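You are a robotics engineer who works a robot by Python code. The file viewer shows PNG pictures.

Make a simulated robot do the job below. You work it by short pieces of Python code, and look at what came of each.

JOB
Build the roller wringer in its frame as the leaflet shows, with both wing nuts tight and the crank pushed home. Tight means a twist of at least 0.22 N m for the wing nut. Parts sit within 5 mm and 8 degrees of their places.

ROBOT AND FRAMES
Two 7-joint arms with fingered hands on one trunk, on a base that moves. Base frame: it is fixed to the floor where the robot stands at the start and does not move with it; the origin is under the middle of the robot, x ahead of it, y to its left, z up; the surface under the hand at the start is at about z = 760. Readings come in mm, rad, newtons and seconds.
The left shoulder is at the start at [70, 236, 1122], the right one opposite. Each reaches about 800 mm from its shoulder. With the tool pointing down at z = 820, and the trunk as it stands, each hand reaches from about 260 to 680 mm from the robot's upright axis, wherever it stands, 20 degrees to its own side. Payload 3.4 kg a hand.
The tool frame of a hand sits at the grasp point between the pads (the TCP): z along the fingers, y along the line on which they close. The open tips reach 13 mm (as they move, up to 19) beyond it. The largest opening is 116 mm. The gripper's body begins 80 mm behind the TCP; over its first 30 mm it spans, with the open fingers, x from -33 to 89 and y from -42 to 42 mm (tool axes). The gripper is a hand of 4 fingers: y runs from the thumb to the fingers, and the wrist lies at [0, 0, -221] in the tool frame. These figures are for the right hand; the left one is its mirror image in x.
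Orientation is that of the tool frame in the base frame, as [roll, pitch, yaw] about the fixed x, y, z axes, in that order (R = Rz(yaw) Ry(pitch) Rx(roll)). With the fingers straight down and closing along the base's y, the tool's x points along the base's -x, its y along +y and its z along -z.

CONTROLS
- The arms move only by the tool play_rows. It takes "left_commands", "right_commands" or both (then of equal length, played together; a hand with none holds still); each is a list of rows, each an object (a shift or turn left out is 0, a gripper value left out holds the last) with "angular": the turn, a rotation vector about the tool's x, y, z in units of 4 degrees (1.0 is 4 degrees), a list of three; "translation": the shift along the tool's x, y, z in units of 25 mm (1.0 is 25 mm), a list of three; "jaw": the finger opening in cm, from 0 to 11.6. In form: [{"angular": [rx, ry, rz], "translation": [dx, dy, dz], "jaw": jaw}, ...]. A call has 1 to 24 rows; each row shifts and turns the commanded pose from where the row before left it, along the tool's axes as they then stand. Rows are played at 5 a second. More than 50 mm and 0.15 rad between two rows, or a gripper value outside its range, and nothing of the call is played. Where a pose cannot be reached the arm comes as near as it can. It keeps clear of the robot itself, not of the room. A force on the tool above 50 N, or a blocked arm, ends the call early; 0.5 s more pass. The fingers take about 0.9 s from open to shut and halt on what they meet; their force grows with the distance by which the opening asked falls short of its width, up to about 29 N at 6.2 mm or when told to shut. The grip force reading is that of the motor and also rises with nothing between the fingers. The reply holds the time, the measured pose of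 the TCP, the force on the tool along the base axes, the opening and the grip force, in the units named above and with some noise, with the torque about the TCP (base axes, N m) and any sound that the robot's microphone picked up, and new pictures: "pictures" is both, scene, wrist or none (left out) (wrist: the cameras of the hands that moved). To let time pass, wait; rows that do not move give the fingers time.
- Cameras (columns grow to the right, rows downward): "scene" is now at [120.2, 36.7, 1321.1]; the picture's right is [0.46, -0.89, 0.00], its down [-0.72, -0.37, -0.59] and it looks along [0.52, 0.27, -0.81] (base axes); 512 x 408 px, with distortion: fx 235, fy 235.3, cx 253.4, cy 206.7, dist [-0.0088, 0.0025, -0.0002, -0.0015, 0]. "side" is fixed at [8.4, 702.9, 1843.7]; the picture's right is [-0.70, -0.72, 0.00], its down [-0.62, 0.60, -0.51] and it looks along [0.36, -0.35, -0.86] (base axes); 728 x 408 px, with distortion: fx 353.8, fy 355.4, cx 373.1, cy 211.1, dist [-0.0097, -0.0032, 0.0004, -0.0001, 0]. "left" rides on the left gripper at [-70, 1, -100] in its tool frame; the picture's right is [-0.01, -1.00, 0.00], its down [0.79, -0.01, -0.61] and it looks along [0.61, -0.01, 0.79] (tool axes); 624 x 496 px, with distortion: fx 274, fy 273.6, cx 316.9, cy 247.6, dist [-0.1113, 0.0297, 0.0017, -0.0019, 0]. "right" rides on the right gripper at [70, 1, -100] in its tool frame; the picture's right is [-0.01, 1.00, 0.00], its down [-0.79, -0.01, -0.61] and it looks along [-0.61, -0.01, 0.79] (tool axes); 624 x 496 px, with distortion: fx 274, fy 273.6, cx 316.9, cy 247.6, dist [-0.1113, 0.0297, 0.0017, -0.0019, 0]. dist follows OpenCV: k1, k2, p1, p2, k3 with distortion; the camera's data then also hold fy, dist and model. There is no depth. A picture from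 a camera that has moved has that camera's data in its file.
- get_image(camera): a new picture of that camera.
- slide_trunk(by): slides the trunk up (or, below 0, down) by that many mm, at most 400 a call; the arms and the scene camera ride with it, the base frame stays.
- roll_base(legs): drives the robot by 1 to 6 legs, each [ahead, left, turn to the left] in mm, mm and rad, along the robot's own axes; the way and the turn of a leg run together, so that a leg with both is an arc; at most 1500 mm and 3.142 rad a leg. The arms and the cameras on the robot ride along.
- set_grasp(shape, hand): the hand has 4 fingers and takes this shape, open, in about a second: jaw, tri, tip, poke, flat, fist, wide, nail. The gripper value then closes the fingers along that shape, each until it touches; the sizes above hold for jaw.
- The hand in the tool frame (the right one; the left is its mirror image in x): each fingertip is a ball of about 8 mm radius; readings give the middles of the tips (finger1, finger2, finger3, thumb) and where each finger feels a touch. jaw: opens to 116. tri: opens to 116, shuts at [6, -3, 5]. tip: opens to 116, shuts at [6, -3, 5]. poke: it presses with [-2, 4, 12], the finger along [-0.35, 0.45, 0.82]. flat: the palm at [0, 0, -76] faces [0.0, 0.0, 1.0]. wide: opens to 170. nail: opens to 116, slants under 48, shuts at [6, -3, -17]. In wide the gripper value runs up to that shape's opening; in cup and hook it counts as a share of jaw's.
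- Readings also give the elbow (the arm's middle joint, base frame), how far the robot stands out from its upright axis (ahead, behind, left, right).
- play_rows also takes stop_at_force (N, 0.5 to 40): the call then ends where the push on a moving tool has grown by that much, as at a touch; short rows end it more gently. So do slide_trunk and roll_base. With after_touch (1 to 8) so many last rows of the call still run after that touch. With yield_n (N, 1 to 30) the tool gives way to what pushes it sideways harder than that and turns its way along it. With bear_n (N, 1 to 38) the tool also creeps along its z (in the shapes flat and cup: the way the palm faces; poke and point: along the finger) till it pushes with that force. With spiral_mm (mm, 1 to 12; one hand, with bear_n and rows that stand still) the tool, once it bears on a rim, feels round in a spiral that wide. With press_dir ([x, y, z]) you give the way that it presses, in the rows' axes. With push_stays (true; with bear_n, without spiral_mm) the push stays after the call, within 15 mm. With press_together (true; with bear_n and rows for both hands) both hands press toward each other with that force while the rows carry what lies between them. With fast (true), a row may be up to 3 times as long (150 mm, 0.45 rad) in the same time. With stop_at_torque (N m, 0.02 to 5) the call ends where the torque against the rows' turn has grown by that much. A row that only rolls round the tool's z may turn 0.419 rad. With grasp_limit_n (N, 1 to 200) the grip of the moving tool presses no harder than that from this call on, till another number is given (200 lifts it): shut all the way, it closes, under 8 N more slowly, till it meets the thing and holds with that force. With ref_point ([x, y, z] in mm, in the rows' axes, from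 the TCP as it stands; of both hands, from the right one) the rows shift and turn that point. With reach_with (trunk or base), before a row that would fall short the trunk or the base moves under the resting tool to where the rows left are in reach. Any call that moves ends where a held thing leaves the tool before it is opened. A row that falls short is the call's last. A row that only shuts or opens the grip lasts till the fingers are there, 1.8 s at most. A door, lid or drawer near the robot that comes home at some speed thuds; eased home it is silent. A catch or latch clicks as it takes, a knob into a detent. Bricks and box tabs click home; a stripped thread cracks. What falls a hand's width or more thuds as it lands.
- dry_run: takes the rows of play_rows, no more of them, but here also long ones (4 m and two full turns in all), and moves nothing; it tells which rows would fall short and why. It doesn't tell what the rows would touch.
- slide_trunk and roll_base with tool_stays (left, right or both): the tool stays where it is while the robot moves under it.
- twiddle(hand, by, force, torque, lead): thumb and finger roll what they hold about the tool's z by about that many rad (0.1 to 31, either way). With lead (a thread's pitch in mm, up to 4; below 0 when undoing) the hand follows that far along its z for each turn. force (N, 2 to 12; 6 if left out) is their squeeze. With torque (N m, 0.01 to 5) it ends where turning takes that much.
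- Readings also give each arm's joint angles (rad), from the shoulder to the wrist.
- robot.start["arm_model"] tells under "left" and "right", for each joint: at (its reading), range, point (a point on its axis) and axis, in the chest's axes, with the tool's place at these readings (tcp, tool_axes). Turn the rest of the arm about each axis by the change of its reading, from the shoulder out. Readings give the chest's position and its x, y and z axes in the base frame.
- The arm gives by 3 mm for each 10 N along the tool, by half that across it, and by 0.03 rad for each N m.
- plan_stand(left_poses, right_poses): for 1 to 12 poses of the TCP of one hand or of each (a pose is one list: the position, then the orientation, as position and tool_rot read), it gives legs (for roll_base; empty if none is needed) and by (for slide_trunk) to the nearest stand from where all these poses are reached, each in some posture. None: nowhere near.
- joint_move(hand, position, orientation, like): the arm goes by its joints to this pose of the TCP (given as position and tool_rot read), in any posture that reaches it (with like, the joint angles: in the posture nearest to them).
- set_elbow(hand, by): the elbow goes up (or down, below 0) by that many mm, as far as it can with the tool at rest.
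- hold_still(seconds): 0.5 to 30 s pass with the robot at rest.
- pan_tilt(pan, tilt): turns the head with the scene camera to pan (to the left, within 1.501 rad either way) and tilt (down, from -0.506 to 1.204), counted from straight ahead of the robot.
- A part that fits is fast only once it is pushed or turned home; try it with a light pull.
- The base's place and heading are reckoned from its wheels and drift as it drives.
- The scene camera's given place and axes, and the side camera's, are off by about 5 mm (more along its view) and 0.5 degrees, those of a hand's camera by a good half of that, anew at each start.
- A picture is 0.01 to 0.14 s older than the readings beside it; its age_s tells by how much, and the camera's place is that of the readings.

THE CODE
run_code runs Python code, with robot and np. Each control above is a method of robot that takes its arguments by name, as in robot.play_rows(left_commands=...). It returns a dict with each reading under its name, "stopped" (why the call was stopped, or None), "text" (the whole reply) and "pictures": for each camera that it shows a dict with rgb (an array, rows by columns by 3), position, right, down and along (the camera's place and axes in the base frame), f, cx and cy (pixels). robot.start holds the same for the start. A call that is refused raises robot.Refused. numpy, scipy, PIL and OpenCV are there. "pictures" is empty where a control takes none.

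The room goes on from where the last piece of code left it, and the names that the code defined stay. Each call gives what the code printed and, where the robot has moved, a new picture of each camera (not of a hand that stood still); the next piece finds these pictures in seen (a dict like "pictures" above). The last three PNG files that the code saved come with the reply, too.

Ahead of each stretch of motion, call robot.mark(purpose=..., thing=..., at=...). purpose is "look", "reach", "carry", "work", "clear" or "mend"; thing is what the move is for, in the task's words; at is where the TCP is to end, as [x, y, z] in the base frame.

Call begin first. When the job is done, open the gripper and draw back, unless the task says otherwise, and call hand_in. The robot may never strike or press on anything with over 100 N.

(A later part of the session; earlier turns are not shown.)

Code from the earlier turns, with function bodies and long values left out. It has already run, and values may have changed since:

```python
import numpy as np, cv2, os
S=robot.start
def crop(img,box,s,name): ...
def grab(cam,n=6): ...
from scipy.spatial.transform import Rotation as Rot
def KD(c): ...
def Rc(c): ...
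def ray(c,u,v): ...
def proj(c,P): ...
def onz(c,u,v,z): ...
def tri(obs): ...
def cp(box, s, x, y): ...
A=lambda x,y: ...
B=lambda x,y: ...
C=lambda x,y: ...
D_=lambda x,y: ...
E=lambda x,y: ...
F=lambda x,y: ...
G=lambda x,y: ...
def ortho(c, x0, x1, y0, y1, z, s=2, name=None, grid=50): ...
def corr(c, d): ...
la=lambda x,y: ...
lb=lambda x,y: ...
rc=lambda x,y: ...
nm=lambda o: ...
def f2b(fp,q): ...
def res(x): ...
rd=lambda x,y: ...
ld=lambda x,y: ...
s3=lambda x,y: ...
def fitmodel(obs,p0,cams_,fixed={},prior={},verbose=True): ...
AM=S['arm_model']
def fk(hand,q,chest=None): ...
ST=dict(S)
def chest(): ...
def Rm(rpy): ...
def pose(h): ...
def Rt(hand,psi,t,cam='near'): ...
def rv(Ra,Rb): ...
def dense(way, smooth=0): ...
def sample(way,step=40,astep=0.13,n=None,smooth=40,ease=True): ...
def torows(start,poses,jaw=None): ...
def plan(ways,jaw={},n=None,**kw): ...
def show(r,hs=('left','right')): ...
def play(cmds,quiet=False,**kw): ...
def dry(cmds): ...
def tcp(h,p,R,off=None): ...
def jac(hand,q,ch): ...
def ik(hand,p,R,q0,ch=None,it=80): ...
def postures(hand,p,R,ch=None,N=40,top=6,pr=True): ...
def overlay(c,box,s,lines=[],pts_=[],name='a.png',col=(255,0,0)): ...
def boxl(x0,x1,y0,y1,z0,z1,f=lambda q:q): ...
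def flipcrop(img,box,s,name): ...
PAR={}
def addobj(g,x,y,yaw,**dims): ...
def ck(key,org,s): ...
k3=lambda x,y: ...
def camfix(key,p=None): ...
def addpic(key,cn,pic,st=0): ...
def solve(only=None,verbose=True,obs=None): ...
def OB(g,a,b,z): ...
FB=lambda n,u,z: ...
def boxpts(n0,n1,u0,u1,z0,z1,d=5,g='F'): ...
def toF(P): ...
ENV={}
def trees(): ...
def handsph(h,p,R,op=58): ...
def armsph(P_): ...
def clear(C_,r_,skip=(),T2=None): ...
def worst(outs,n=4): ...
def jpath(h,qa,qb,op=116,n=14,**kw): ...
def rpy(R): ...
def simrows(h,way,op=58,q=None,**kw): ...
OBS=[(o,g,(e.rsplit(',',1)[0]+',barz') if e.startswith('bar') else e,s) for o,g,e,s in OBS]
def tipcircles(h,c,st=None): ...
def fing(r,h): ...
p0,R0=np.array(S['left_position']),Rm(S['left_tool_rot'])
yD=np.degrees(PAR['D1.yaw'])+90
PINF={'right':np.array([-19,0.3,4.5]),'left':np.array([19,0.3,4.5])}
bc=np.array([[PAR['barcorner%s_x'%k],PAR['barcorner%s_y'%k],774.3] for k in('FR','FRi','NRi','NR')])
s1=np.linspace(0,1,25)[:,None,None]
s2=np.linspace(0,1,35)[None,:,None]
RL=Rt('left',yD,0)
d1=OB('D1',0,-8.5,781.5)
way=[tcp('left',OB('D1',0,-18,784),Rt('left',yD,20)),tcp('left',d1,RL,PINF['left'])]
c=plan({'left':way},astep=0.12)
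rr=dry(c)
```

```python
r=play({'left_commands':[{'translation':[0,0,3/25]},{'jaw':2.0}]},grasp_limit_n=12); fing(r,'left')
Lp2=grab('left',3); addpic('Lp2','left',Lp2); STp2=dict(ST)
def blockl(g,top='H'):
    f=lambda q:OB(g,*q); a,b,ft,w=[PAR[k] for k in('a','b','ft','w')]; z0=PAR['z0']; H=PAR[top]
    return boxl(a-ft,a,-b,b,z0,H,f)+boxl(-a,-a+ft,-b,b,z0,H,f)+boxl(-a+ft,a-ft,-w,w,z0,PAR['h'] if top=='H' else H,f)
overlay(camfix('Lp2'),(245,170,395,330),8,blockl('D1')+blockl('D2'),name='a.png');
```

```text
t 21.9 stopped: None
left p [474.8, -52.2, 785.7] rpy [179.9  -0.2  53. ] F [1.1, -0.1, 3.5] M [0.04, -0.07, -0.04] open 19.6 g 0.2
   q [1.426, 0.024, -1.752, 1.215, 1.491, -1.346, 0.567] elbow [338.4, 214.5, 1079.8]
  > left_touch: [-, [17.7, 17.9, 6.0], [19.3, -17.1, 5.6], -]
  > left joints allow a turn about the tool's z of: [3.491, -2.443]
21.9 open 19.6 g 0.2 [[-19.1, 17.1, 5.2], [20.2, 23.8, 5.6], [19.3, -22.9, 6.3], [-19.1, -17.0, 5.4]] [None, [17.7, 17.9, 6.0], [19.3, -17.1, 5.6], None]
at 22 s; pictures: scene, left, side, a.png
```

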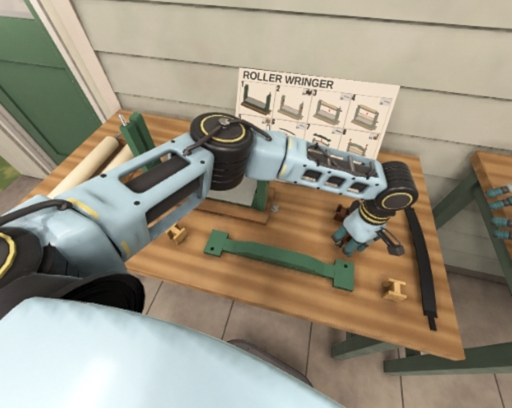

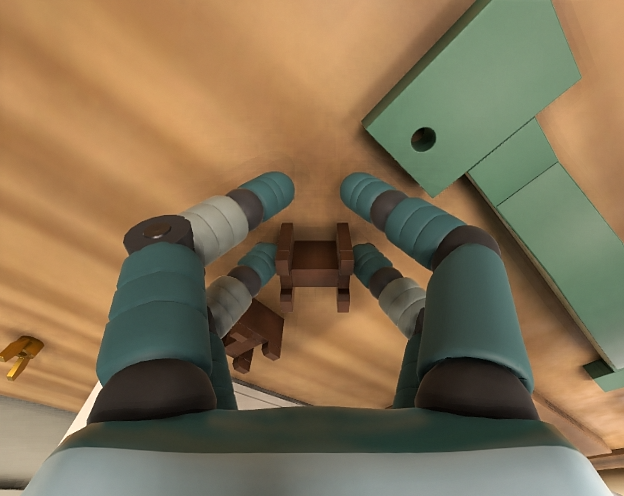

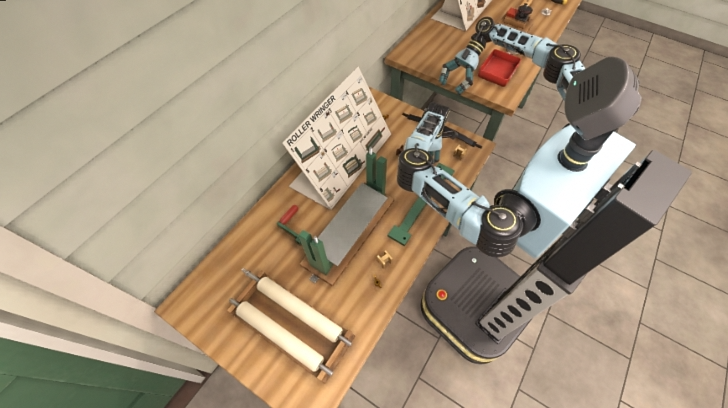

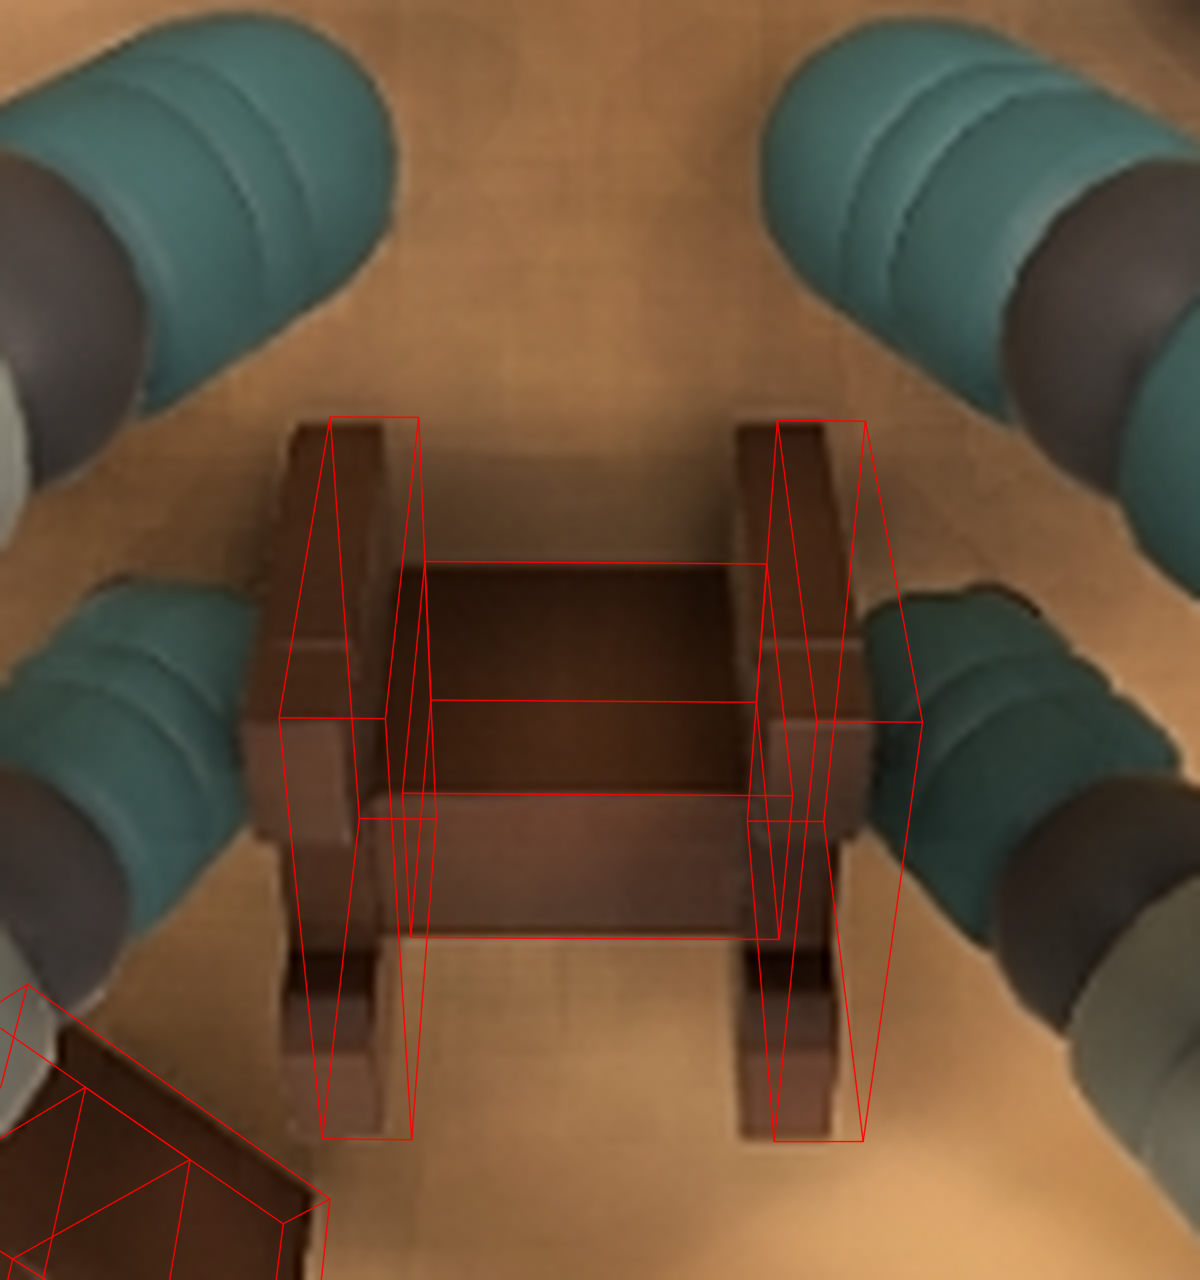

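```python
YAW=np.degrees(PAR['F.yaw'])
def standchest(n0,u0,dh,dz=0):
    p=FB(n0,u0,0); yw=PAR['F.yaw']+np.radians(dh); Rz=Rot.from_euler('z',yw).as_matrix()
    return p+Rz@[3.5,3,0]+[0,0,1121.5+dz],Rz
def best(h,p,R,ch,N=10):
    lim=np.array(AM[h]['range']); bst=-1
    for j1,j2,j3 in [(1.3,0.3,-1.6),(2.1,0.4,-2.0),(1.6,1.0,-1.5),(0.8,0.3,-0.8),(2.2,1.1,-1.8)]:
        sg=1 if h=='left' else -1
        q,e,P_=ik(h,p,R,[j1,j2,j3,1.4,1.5*sg if h=='left' else -1.2,-1.4*sg,0],ch,it=40)
        if e<2e-3: bst=max(bst,np.minimum(q-lim[:,0],lim[:,1]-q)[:6].min())
    return bst
print({k:toF([PAR[k+'_x'],PAR[k+'_y'],0]).round() for k in ['nutR','nutL','springN','springF','barholeR','barholeL','handle_end','roll1_near_end']},toF(OB('L1',0,0,0)),toF(OB('L2',0,0,0)))
keyp=[('right','Rpost hi',(-28,-165,1030)),('right','Rpost lo',(-28,-165,930)),('right','L1',(-170,-535,790)),('right','spring',(-45,-585,785)),('right','centre',(0,0,1040)),('right','nutR',(170,-515,775)),('right','studR',(21,-165,1050)),('right','bar',(-152,-240,780)),
('left','Lpost hi',(28,165,1030)),('left','Lpost lo',(28,165,930)),('left','roll2',(-30,395,800)),('left','centre',(0,0,1050)),('left','centre lo',(0,0,890)),('left','L2',(-158,30,790)),('left','nutL',(-177,105,775)),('left','crank',(160,125,775)),('left','crank in',(30,-230,890))]
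for st in [(-430,-130,5),(-400,-110,0),(-400,-80,10),(-470,-60,0)]:
    ch=standchest(*st); print(st,[(nm_,round(float(best(h,FB(*q),Rt(h,YAW,0),ch)),2)) for h,nm_,q in keyp])
```

```text
{'nutR': array([ 183., -516.,    0.]), 'nutL': array([-176.,  104.,    0.]), 'springN': array([-228., -593.,    0.]), 'springF': array([ 129., -580.,    0.]), 'barholeR': array([-135., -404.,    0.]), 'barholeL': array([-173.,  -74.,    0.]), 'handle_end': array([212.,  26.,   0.]), 'roll1_near_end': array([-216.,  307.,    0.])} [-168.34 -509.2     0.  ] [-157.42   29.31    0.  ]
(-430, -130, 5) [('Rpost hi', 0.56), ('Rpost lo', 0.54), ('L1', 0.13), ('spring', 0.64), ('centre', 0.33), ('nutR', 0.74), ('studR', 0.49), ('bar', 0.06), ('Lpost hi', 0.36), ('Lpost lo', 0.54), ('roll2', 0.71), ('centre', 0.41), ('centre lo', 0.65), ('L2', 0.1), ('nutL', 0.02), ('crank', 0.67), ('crank in', 0.14)]
(-400, -110, 0) [('Rpost hi', 0.57), ('Rpost lo', 0.47), ('L1', 0.14), ('spring', 0.64), ('centre', 0.31), ('nutR', 0.75), ('studR', 0.51), ('bar', 0.01), ('Lpost hi', 0.32), ('Lpost lo', 0.5), ('roll2', 0.76), ('centre', 0.41), ('centre lo', 0.48), ('L2', -1.0), ('nutL', -1.0), ('crank', 0.68), ('crank in', 0.26)]
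(-400, -80, 10) [('Rpost hi', 0.34), ('Rpost lo', 0.14), ('L1', 0.16), ('spring', 0.6), ('centre', 0.56), ('nutR', 0.77), ('studR', 0.44), ('bar', -1.0), ('Lpost hi', 0.41), ('Lpost lo', 0.6), ('roll2', 0.69), ('centre', 0.43), ('centre lo', 0.69), ('L2', 0.16), ('nutL', 0.02), ('crank', 0.62), ('crank in', -1.0)]
(-470, -60, 0) [('Rpost hi', 0.51), ('Rpost lo', 0.57), ('L1', 0.46), ('spring', 0.77), ('centre', 0.39), ('nutR', -1.0), ('studR', 0.45), ('bar', 0.18), ('Lpost hi', 0.38), ('Lpost lo', 0.57), ('roll2', 0.71), ('centre', 0.4), ('centre lo', 0.67), ('L2', 0.27), ('nutL', 0.12), ('crank', 0.42), ('crank in', -1.0)]
at 22 s; pictures: none, as the robot has not moved
```

```python
del ENV['D1']; trees()
def simboth(pl,pr,opl=30,opr=58,T2=None,**kw):
    ql=np.array(ST['left_joint angles']); qr=np.array(ST['right_joint angles']); ol=[];or_=[];dm=1e9; em=[0,0]
    for (p,R),(p2,R2) in zip(pl,pr):
        ql,e,P1=ik('left',p,R,ql,it=25); qr,e2,P2=ik('right',p2,R2,qr,it=25); em=[max(em[0],e),max(em[1],e2)]
        a,b=handsph('left',p,R,opl); c,d=armsph(P1); C1,r1=np.r_[a,c],np.r_[b,d]
        a,b=handsph('right',p2,R2,opr); c,d=armsph(P2); C2,r2=np.r_[a,c],np.r_[b,d]
        ol.append(clear(C1,r1,T2=T2,**kw)); or_.append(clear(C2,r2,T2=T2,**kw)); dm=min(dm,(np.linalg.norm(C1[:,None]-C2[None],axis=2)-r1[:,None]-r2[None]).min())
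    print('ikerr',np.round(em,3),'arms apart %.0f'%dm,'\n L',worst(ol),ql,'\n R',worst(or_),qr)
def both(pl,pr,jl=None,jr=None):
    n=max(len(pl),len(pr)); pl=pl+[pl[-1]]*(n-len(pl)); pr=pr+[pr[-1]]*(n-len(pr))
    if hasattr(jl,'__len__'): jl=list(jl)+[None]*(n-len(jl))
    if hasattr(jr,'__len__'): jr=list(jr)+[None]*(n-len(jr))
    return {'left_commands':torows(pose('left'),pl,jl),'right_commands':torows(pose('right'),pr,jr)},pl,pr
p,R=pose('left')
pl=sample([pose('left'),(p+[0,0,70],R),(np.array([430,50,1060.]),Rt('left',105,0)),(np.array([487,256,1085.]),Rt('left',175,0))])
yD2=np.degrees(PAR['D2.yaw'])+90; RR=Rt('right',yD2,0); d2=OB('D2',0,-8.5,781.5)
pr=[pose('right')]*7+sample([pose('right'),tcp('right',d2+[0,-20,110],Rt('right',yD2,12),PINF['right']),tcp('right',d2+[0,0,45],RR,PINF['right'])])
c,pl,pr=both(pl,pr,None,[None]*8+[48])
simboth(pl,pr); rr=dry(c)
```

```text
ikerr [0. 0.] arms apart 135 
 L [('barend', 22), ('bar', 24), ('table', 31), ('D2', 43)] [ 1.97  0.87 -1.55  1.54  1.83 -1.9   2.2 ] 
 R [('D2', 30), ('table', 57), ('leaflet', 71), ('barend', 102)] [ 1.7   0.04 -2.1   0.94 -1.14  1.24  0.74]
19 rows; every row is in reach
left fingertips at the last pose, as now bent (base frame): [[507.0, 270.0, 1079.0], [469.0, 281.0, 1078.0], [465.0, 234.0, 1078.0], [504.0, 236.0, 1079.0]]
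right fingertips at the last pose, as now bent (base frame): [[529.0, -59.0, 828.0], [528.0, -21.0, 828.0], [601.0, -17.0, 828.0], [603.0, -55.0, 828.0]]
at 22 s; pictures: scene, side
```

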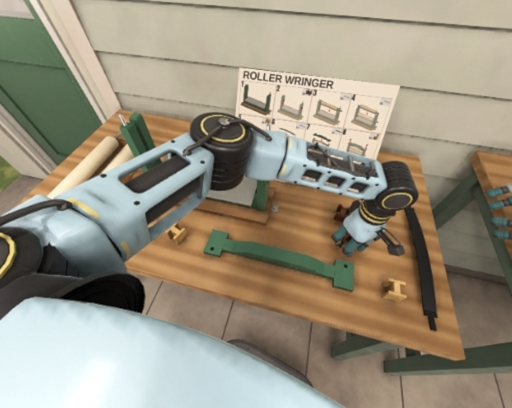

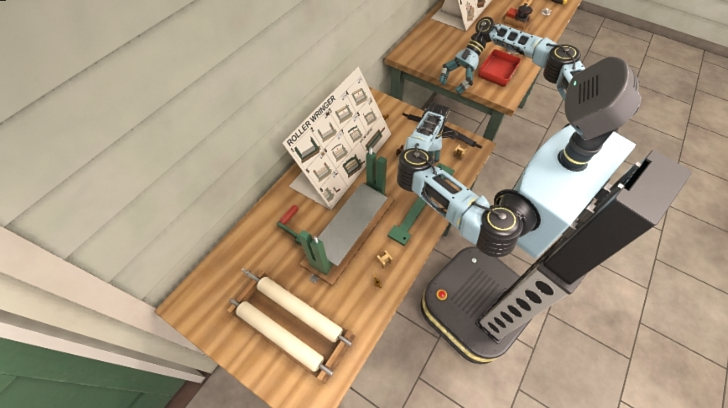

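```python
robot.mark(purpose='carry',thing='near dark bearing block (left hand), while the right reaches for the far one',at=[487,256,1085])
r=play(c); fing(r,'left')
R2p=grab('right',3); addpic('R2','right',R2p)
overlay(camfix('R2'),(245,130,395,280),8,blockl('D2'),name='a.png');
```

```text
t 27.1 stopped: None
left p [488.2, 255.3, 1083.7] rpy [-179.7   -0.1  175.2] F [-0.6, -0.3, -0.2] M [0.04, -0.02, 0.0] open 21.3 g 0.1
   q [1.99, 0.864, -1.567, 1.55, 1.848, -1.89, 2.218] elbow [253.0, 424.1, 1205.3]
right p [567.2, -37.0, 831.5] rpy [179.9  -0.1 -87.1] F [-0.1, 0.9, 0.0] M [-0.01, -0.05, 0.01] open 47.8 g 0.0
   q [1.705, 0.068, -2.096, 0.983, -1.155, 1.23, 0.759] elbow [342.7, -229.8, 1146.1]
  > left_touch: [-, [18.8, 17.4, 5.4], [19.1, -18.3, 4.6], -]
  > left joints allow a turn about the tool's z of: [5.236, -0.698]
  > right joints allow a turn about the tool's z of: [2.269, -3.665]
27.1 open 21.3 g 0.1 [[-19.1, 17.7, 5.0], [18.6, 22.2, 5.5], [19.0, -21.8, 4.1], [-19.4, -18.2, 5.4]] [None, [18.8, 17.4, 5.4], [19.1, -18.3, 4.6], None]
at 27 s; pictures: scene, right, left, side, a.png
```

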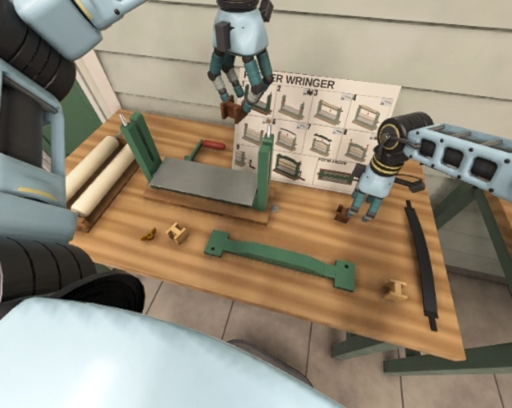

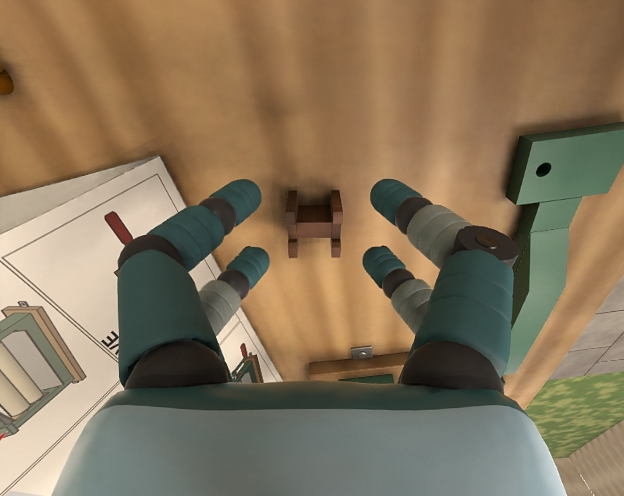

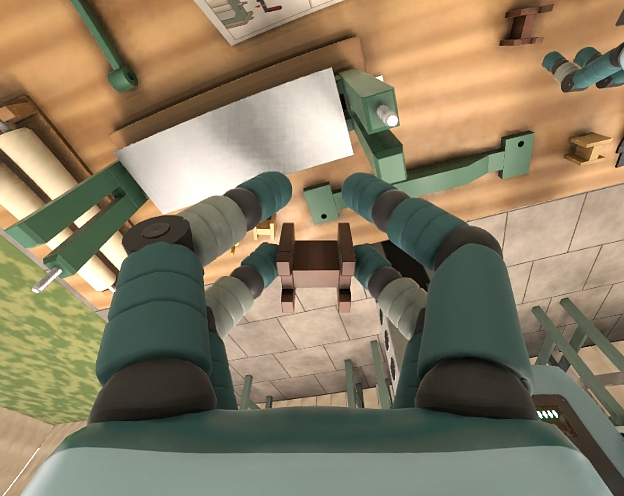

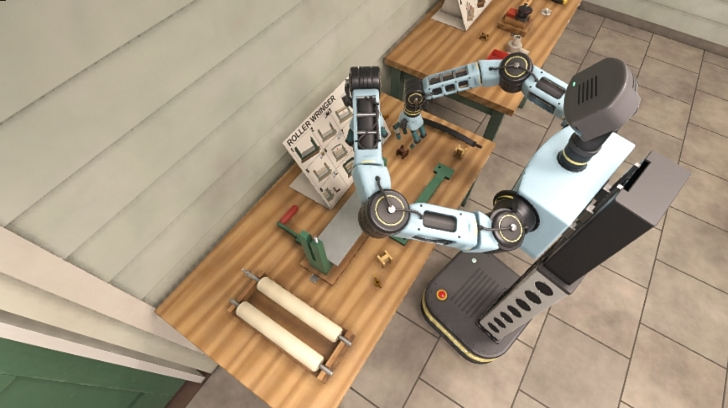

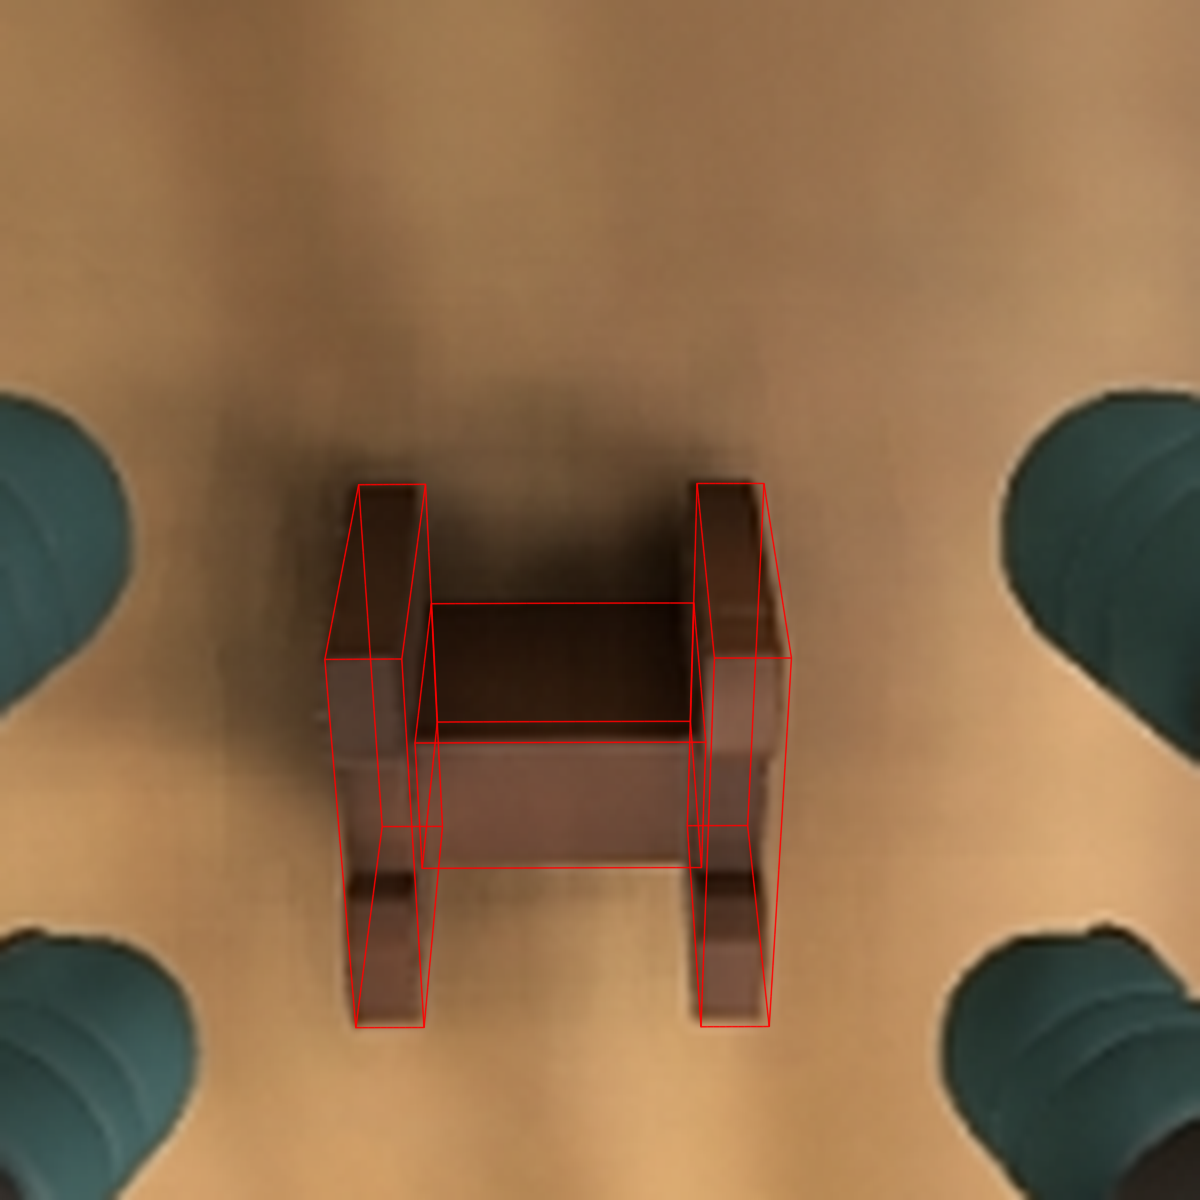

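```python
Lp3=grab('left',4); addpic('Lp3','left',Lp3); STp3=dict(ST)
d2=OB('D2',0.6,-8.5,781.0)
robot.mark(purpose='reach',thing='far dark bearing block',at=tcp('right',d2,RR,PINF['right'])[0].round().tolist())
c=plan({'right':[tcp('right',d2,RR,PINF['right'])]},step=22); c['right_commands']+=[{}, {'jaw':2.0}]
r=play(c,grasp_limit_n=12); fing(r,'right')
crop(Lp3['rgb'],(320,50,430,200),9,'a.png'); crop(Lp3['rgb'],(0,130,170,310),7,'b.png'); crop(Lp3['rgb'],(50,0,170,110),10,'c.png')
```

```text
t 33.6 stopped: None
right p [566.4, -39.8, 785.5] rpy [179.9  -0.1 -87.1] F [-0.6, 0.4, -0.8] M [-0.01, 0.0, 0.01] open 25.3 g 11.9
   q [1.607, 0.038, -2.121, 0.913, -1.185, 1.169, 0.738] elbow [346.2, -219.3, 1118.8]
  > left_mean force: [-0.02, -0.07, -0.19]
  > left_touch: [-, [19.3, 17.7, 4.8], [18.7, -18.0, 4.8], -]
  > right_mean force: [-0.01, 0.05, -0.07]
  > right_touch: [-, [-19.6, 17.5, 3.5], [-19.4, -18.0, 3.8], -]
  > right joints allow a turn about the tool's z of: [2.269, -3.665]
33.6 open 25.3 g 11.9 [[19.3, 7.2, -1.0], [-19.8, 24.2, 4.4], [-18.7, -23.0, 4.1], [20.2, -10.5, 1.1]] [None, [-19.6, 17.5, 3.5], [-19.4, -18.0, 3.8], None]
at 34 s; pictures: scene, right, side, a.png, b.png, c.png
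```

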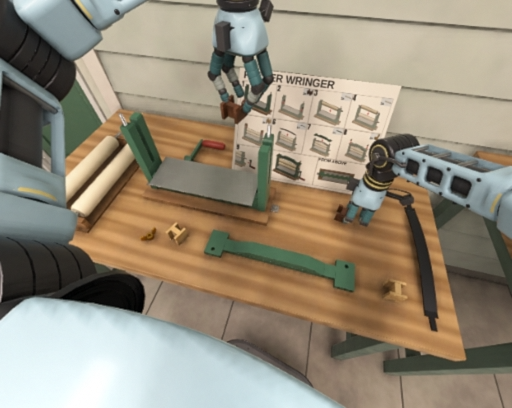

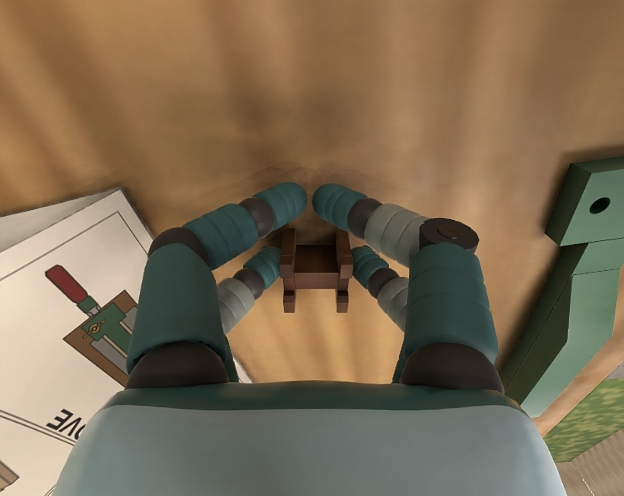

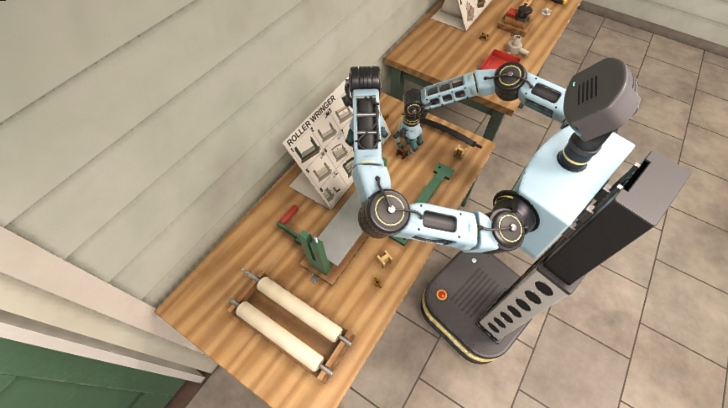

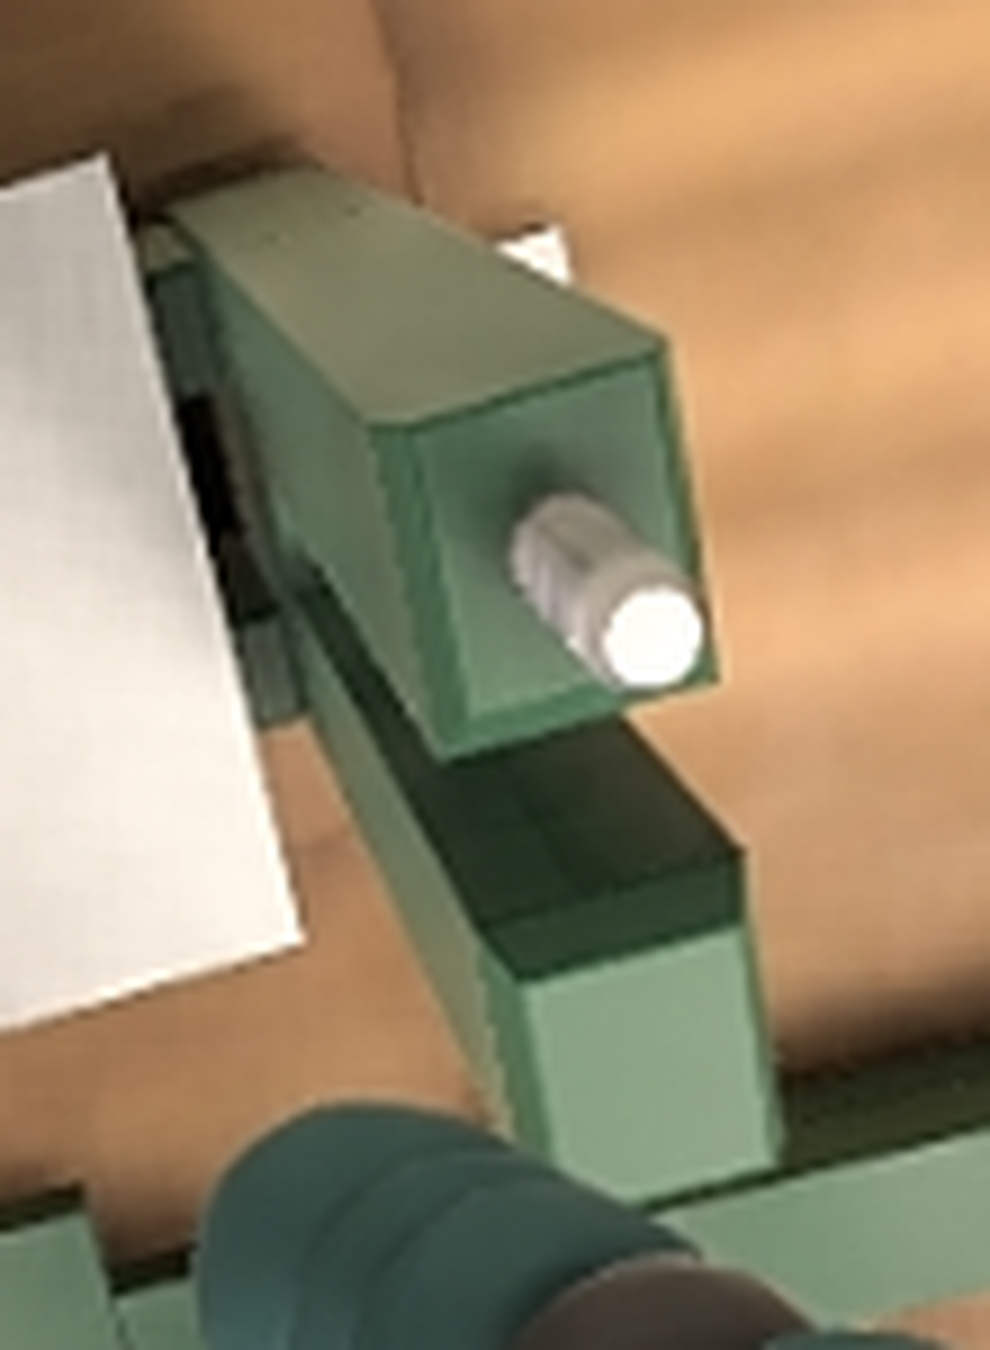

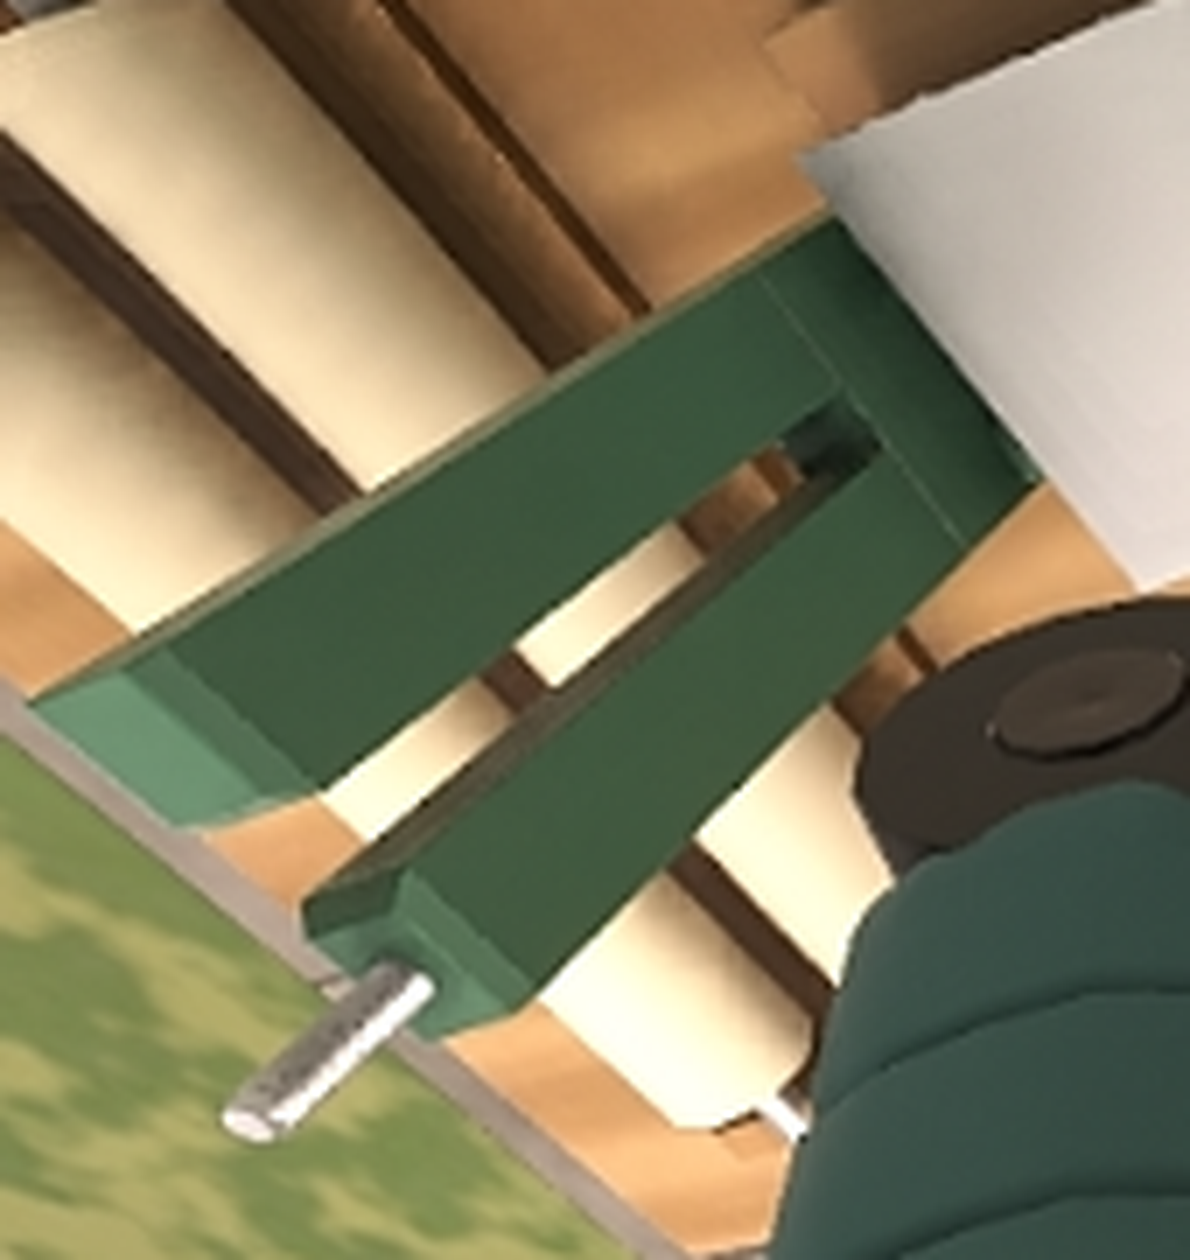

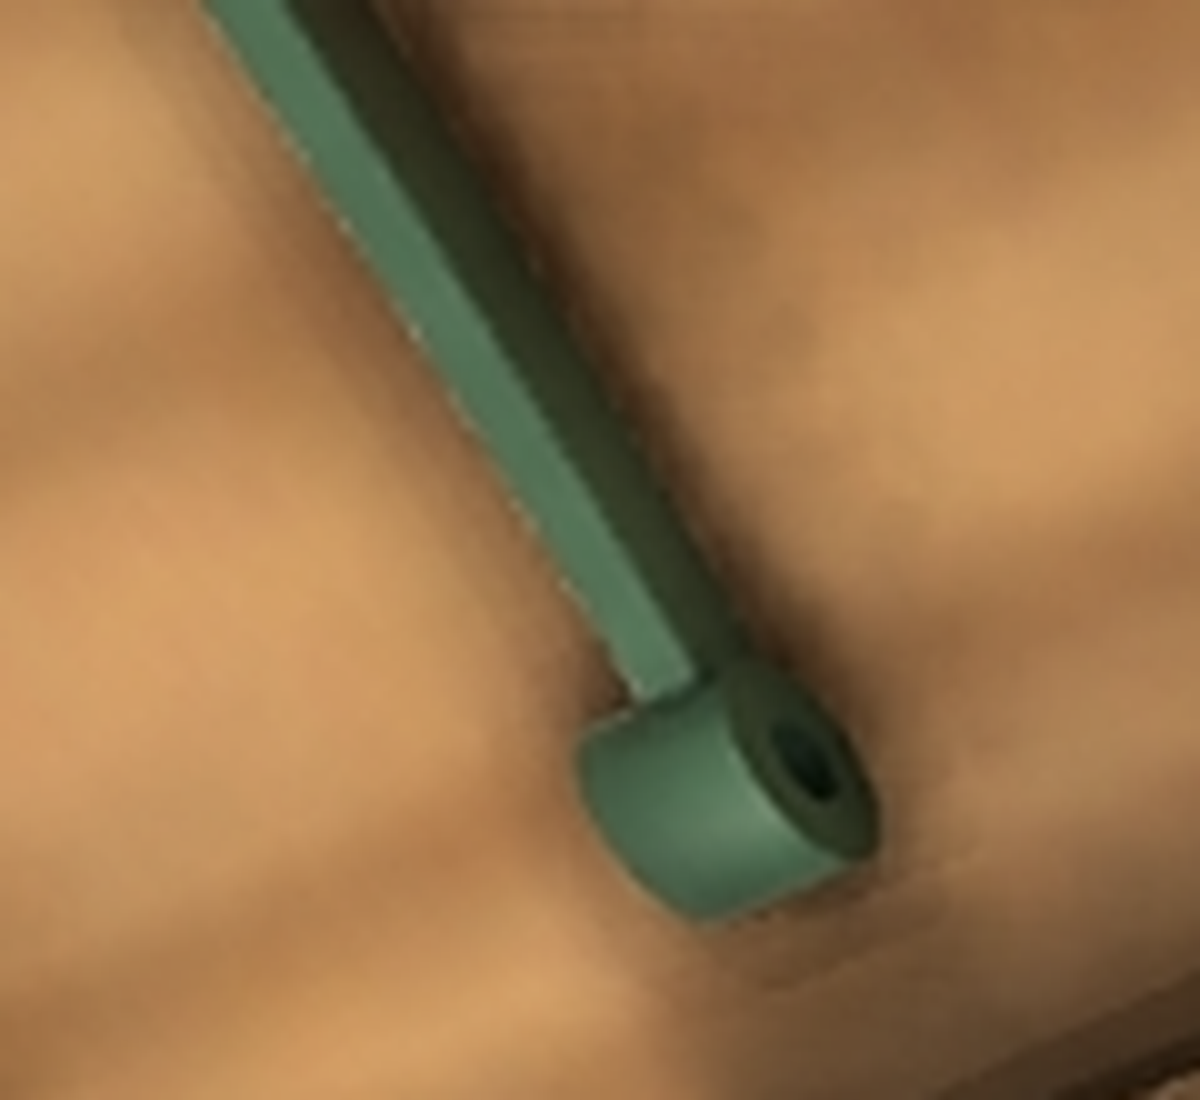

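```python
k=ck('Lp3',(320,50),9)
for xy,e in [((410,432),'W,-U+t-ch,zt'),((655,355),'W,-U-t+ch,zt'),((468,718),'s+ch,-U+t-ch,zt'),((370,425),'W,-U+t,zt-cv'),((668,340),'W,-U-t,zt-cv'),((440,765),'s,-U+t,zt-cv'),((720,680),'s,-U-t,zt-cv'),((652,635),'ns,-U,zst'),
((480,935),'-s,-U+t,zt-cv'),((745,850),'-s,-U-t,zt-cv'),((523,985),'-s-ch,-U+t-ch,zt'),((745,918),'-s-ch,-U-t+ch,zt'),((775,1163),'-W,-U-t+ch,zt'),((104,153),'pn1,-pu,pz1'),((305,940),'-pn,-pu,pz0')]: OBS.append((k(*xy),'F',e,0.4))
k=ck('Lp3',(0,130),7)
for xy,e in [((28,710),'W,U+t-ch,zt'),((122,672),'W,U-t+ch,zt'),((160,650),'W,U-t,zt-cv'),((322,790),'s,U-t,zt-cv'),((268,797),'s+ch,U-t+ch,zt'),((172,828),'s+ch,U+t-ch,zt'),((300,905),'-s,U+t,zt-cv'),((410,868),'-s,U-t,zt-cv'),((398,912),'-s-ch,U-t+ch,zt'),
((305,940),'-s-ch,U+t-ch,zt'),((512,1010),'-W,U-t+ch,zt'),((437,1040),'-W,U+t-ch,zt'),((543,985),'-W,U-t,zt-cv'),((248,1122),'-ns,U,zst'),((850,395),'s,U-t,zs'),((885,443),'-s,U-t,zs'),((797,158),'pn1,pu,pz1'),((1143,592),'-pn,pu,pz0')]: OBS.append((k(*xy),'F',e,0.5))
k=ck('R2',(245,130),8)
for xy,e in [((355,486),'a,-b,z0'),((420,486),'a-ft,-b,z0'),((688,483),'-a+ft,-b,z0'),((753,483),'-a,-b,z0'),((323,660),'a,-b,H'),((706,658),'-a+ft,-b,H'),((781,658),'-a,-b,H'),((350,1022),'a,b,H'),((418,1022),'a-ft,b,H'),((694,1019),'-a+ft,b,H'),((762,1019),'-a,b,H')]: OBS.append((k(*xy),'D2',e,0.4))
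OBS.append((('R2',543.5,169.5),None,'barholeR_x,barholeR_y,barz',0.8))
solve();
del ENV['D2']; trees()
p,R=pose('right')
way=[(p+[0,0,70],R),(np.array([470,-70,1010.]),Rt('right',45,0)),(np.array([402,-73,1085.]),Rt('right',-5,0))]
pr=sample([pose('right')]+way); simboth([pose('left')]*len(pr),pr,opr=30)
c={'right_commands':torows(pose('right'),pr)}; rr=dry(c)
```

```text
{'F.x': 460.0, 'F.y': 365.3, 'F.yaw': 0.225, 'U': 164.9, 't': 11.2, 'W': 31.5, 's': 7.4, 'ch': 2.7, 'cv': 4.5, 'zt': 991.6, 'zs': 861.4, 'zb': 779.4, 'ns': 20.8, 'zst': 1020.2, 'pn': 59.4, 'pu': 145.4, 'pz0': 834.4, 'pn1': 44.5, 'pz1': 842.7, 'nutL_x': 264.8, 'nutL_y': 427.2, 'nutL_z': 770.0, 'nutR_x': 754.4, 'nutR_y': -96.7, 'nutR_z': 771.5, 'springN_x': 369.4, 'springN_y': -263.7, 'springN_z': 762.8, 'springF_x': 715.8, 'springF_y': -171.9, 'springF_z': 763.8, 'roll1_near_end_x': 180.8, 'roll1_near_end_y': 615.9, 'roll1_near_end_z': 800.3, 'handle_end_x': 660.5, 'handle_end_y': 437.4, 'handle_end_z': 774.5, 'screwR_x': 504.1, 'screwR_y': 168.1, 'screwR_z': 764.2, 'barholeR_x': 418.6, 'barholeR_y': -58.6, 'barcornerFR_x': 435.3, 'barcornerFR_y': -74.8, 'barcornerFRi_x': 425.7, 'barcornerFRi_y': -31.8, 'barcornerNRi_x': 360.5, 'barcornerNRi_y': -46.2, 'barcornerNR_x': 370.5, 'barcornerNR_y': -88.1, 'D1.x': 491.5, 'D1.y': -31.0, 'D1.yaw': -0.645, 'D2.x': 566.1, 'D2.y': -10.6, 'D2.yaw': 0.048, 'L1.x': 409.3, 'L1.y': -168.8, 'L1.yaw': 0.186, 'L2.x': 299.9, 'L2.y': 358.8, 'L2.yaw': 1.446, 'a': 17.4, 'b': 17.7, 'ft': 5.7, 'H': 790.8, 'h': 784.0, 'z0': 760.6, 'w': 6.1, 'HL': 796.5, 'barholeL_x': 307.4, 'barholeL_y': 254.5, 'barz': 773.8}
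scene [-1.39  2.89  2.85] [ 0.29 -0.31 -0.23]
left [0.55 0.48 2.47] [-0.32 -0.05 -0.04]
right [ 2.22 -1.06 -3.47] [ 0.08  0.04 -0.13]
side [ 1.02 -3.03  0.36] [ 0.03  0.22 -0.19]
left rms 0.46 [('F', '-s,U-t,zs', [0.2, 1.5]), ('F', 's+ch,-U+t-ch,zt', [0.4, 1.7])]
right rms 0.39 []
scene rms 0.35 []
side rms 0.28 []
R1 rms 0.27 []
Lp1 rms 0.27 []
Lp3 rms 0.61 [('F', 's,U-t,zs', [-1.8, -0.9]), ('F', '-s,U-t,zs', [0.4, 1.7])]
R2 rms 0.15 []
ikerr [0. 0.] arms apart 203 
 L [('postR', 54), ('postL', 186), ('leaflet', 217), ('plate', 227)] [ 1.99  0.86 -1.57  1.53  1.84 -1.89  2.2 ] 
 R [('table', 31), ('leaflet', 72), ('barend', 104), ('bar', 119)] [ 2.55  0.41 -2.11  1.76 -0.72  1.43  2.69]
16 rows; every row is in reach
right fingertips at the last pose, as now bent (base frame): [[383.0, -64.0, 1086.0], [422.0, -52.0, 1081.0], [418.0, -98.0, 1081.0], [381.0, -82.0, 1084.0]]
at 34 s; pictures: scene, side
```

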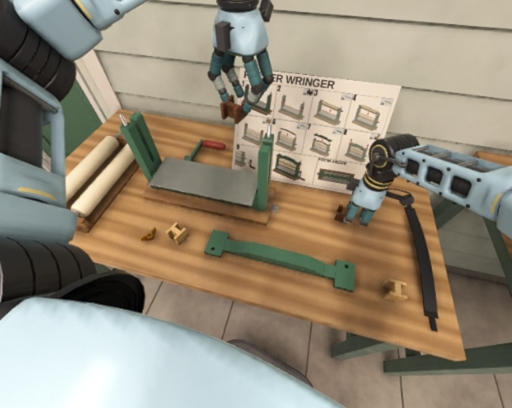

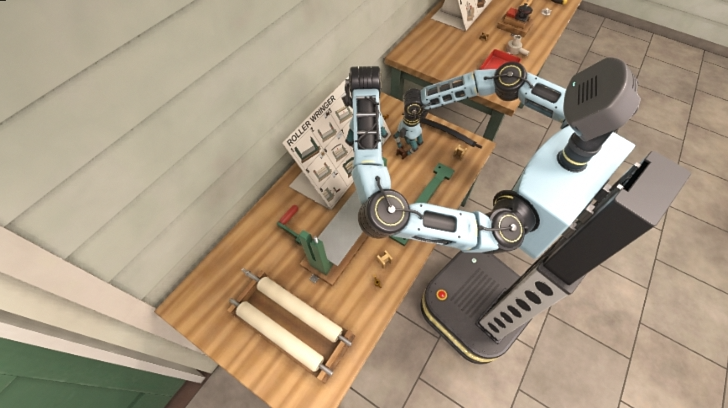

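```python
robot.mark(purpose='carry',thing='far dark bearing block',at=[402,-73,1085])
r=play(c); fing(r,'right')
def legto(x,y,hd):
    x0,y0,h0=ST['robot x, y, heading']; th=hd-h0
    d=Rot.from_euler('z',-h0).apply([x-x0,y-y0,0])[:2]
    V=np.array([[np.sin(th)/th,-(1-np.cos(th))/th],[(1-np.cos(th))/th,np.sin(th)/th]]) if abs(th)>1e-4 else np.eye(2)
    a=np.linalg.solve(V,d); return [float(a[0]),float(a[1]),float(th)]
if not r['stopped'] and r.get('right_touch') and sum(t is not None for t in r['right_touch'])>=2:
    tp=FB(-435,-130,0); leg=legto(tp[0],tp[1],PAR['F.yaw']+np.radians(5)); print(leg)
    robot.mark(purpose='carry',thing='both dark bearing blocks',at=FB(28,165,1085).round().tolist())
    r=robot.roll_base(legs=[leg]); ST.update(r); show(r); print(r['robot x, y, heading'],r['chest position'],tp)
    print(toF(ST['left_position']),toF(ST['right_position']))
```

```text
t 37.6 stopped: None
right p [400.8, -73.1, 1085.3] rpy [179.9   0.3 174.8] F [0.8, 0.5, 0.7] M [0.0, 0.02, 0.0] open 25.3 g 12.1
   q [2.573, 0.415, -2.124, 1.773, -0.705, 1.415, 2.688] elbow [222.9, -322.4, 1330.9]
  > left_touch: [-, [18.4, 18.3, 5.4], [19.0, -18.2, 4.7], -]
  > right_touch: [-, [-19.3, 18.0, 4.4], [-19.1, -18.3, 4.0], -]
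  > right joints allow a turn about the tool's z of: [0.698, -5.934]
37.6 open 25.3 g 12.1 [[19.3, 7.2, -1.0], [-19.8, 24.2, 4.4], [-18.7, -23.0, 4.1], [20.2, -10.5, 1.1]] [None, [-19.3, 18.0, 4.4], [-19.1, -18.3, 4.0], None]
[86.85623788581154, 134.8378951096606, 0.3114697496905197]
t 39.7 stopped: None
left p [451.0, 536.0, 1084.5] rpy [-179.8   -0.1 -167.1] F [-0.6, -0.2, 0.1] M [0.01, 0.0, 0.04] open 21.3 g 0.0
   q [1.993, 0.859, -1.567, 1.545, 1.848, -1.895, 2.218] elbow [176.4, 629.5, 1206.9]
right p [470.8, 197.0, 1084.7] rpy [ 179.9    0.2 -167.4] F [-0.7, -0.8, 0.0] M [0.02, -0.03, 0.05] open 25.3 g 12.1
   q [2.573, 0.414, -2.124, 1.773, -0.705, 1.415, 2.686] elbow [376.1, -94.5, 1329.7]
  > left_touch: [-, [19.9, 18.1, 5.9], [18.9, -17.3, 5.2], -]
  > right_touch: [-, [-18.6, 17.9, 3.3], [-19.3, -18.3, 4.3], -]
[64.9, 146.3, 0.313] [68.4, 146.4, 1119.9] [ 64.98 141.45   0.  ]
[  29.37  168.39 1084.5 ] [ -27.03 -166.47 1084.7 ]
at 40 s; pictures: scene, right, left, side
```

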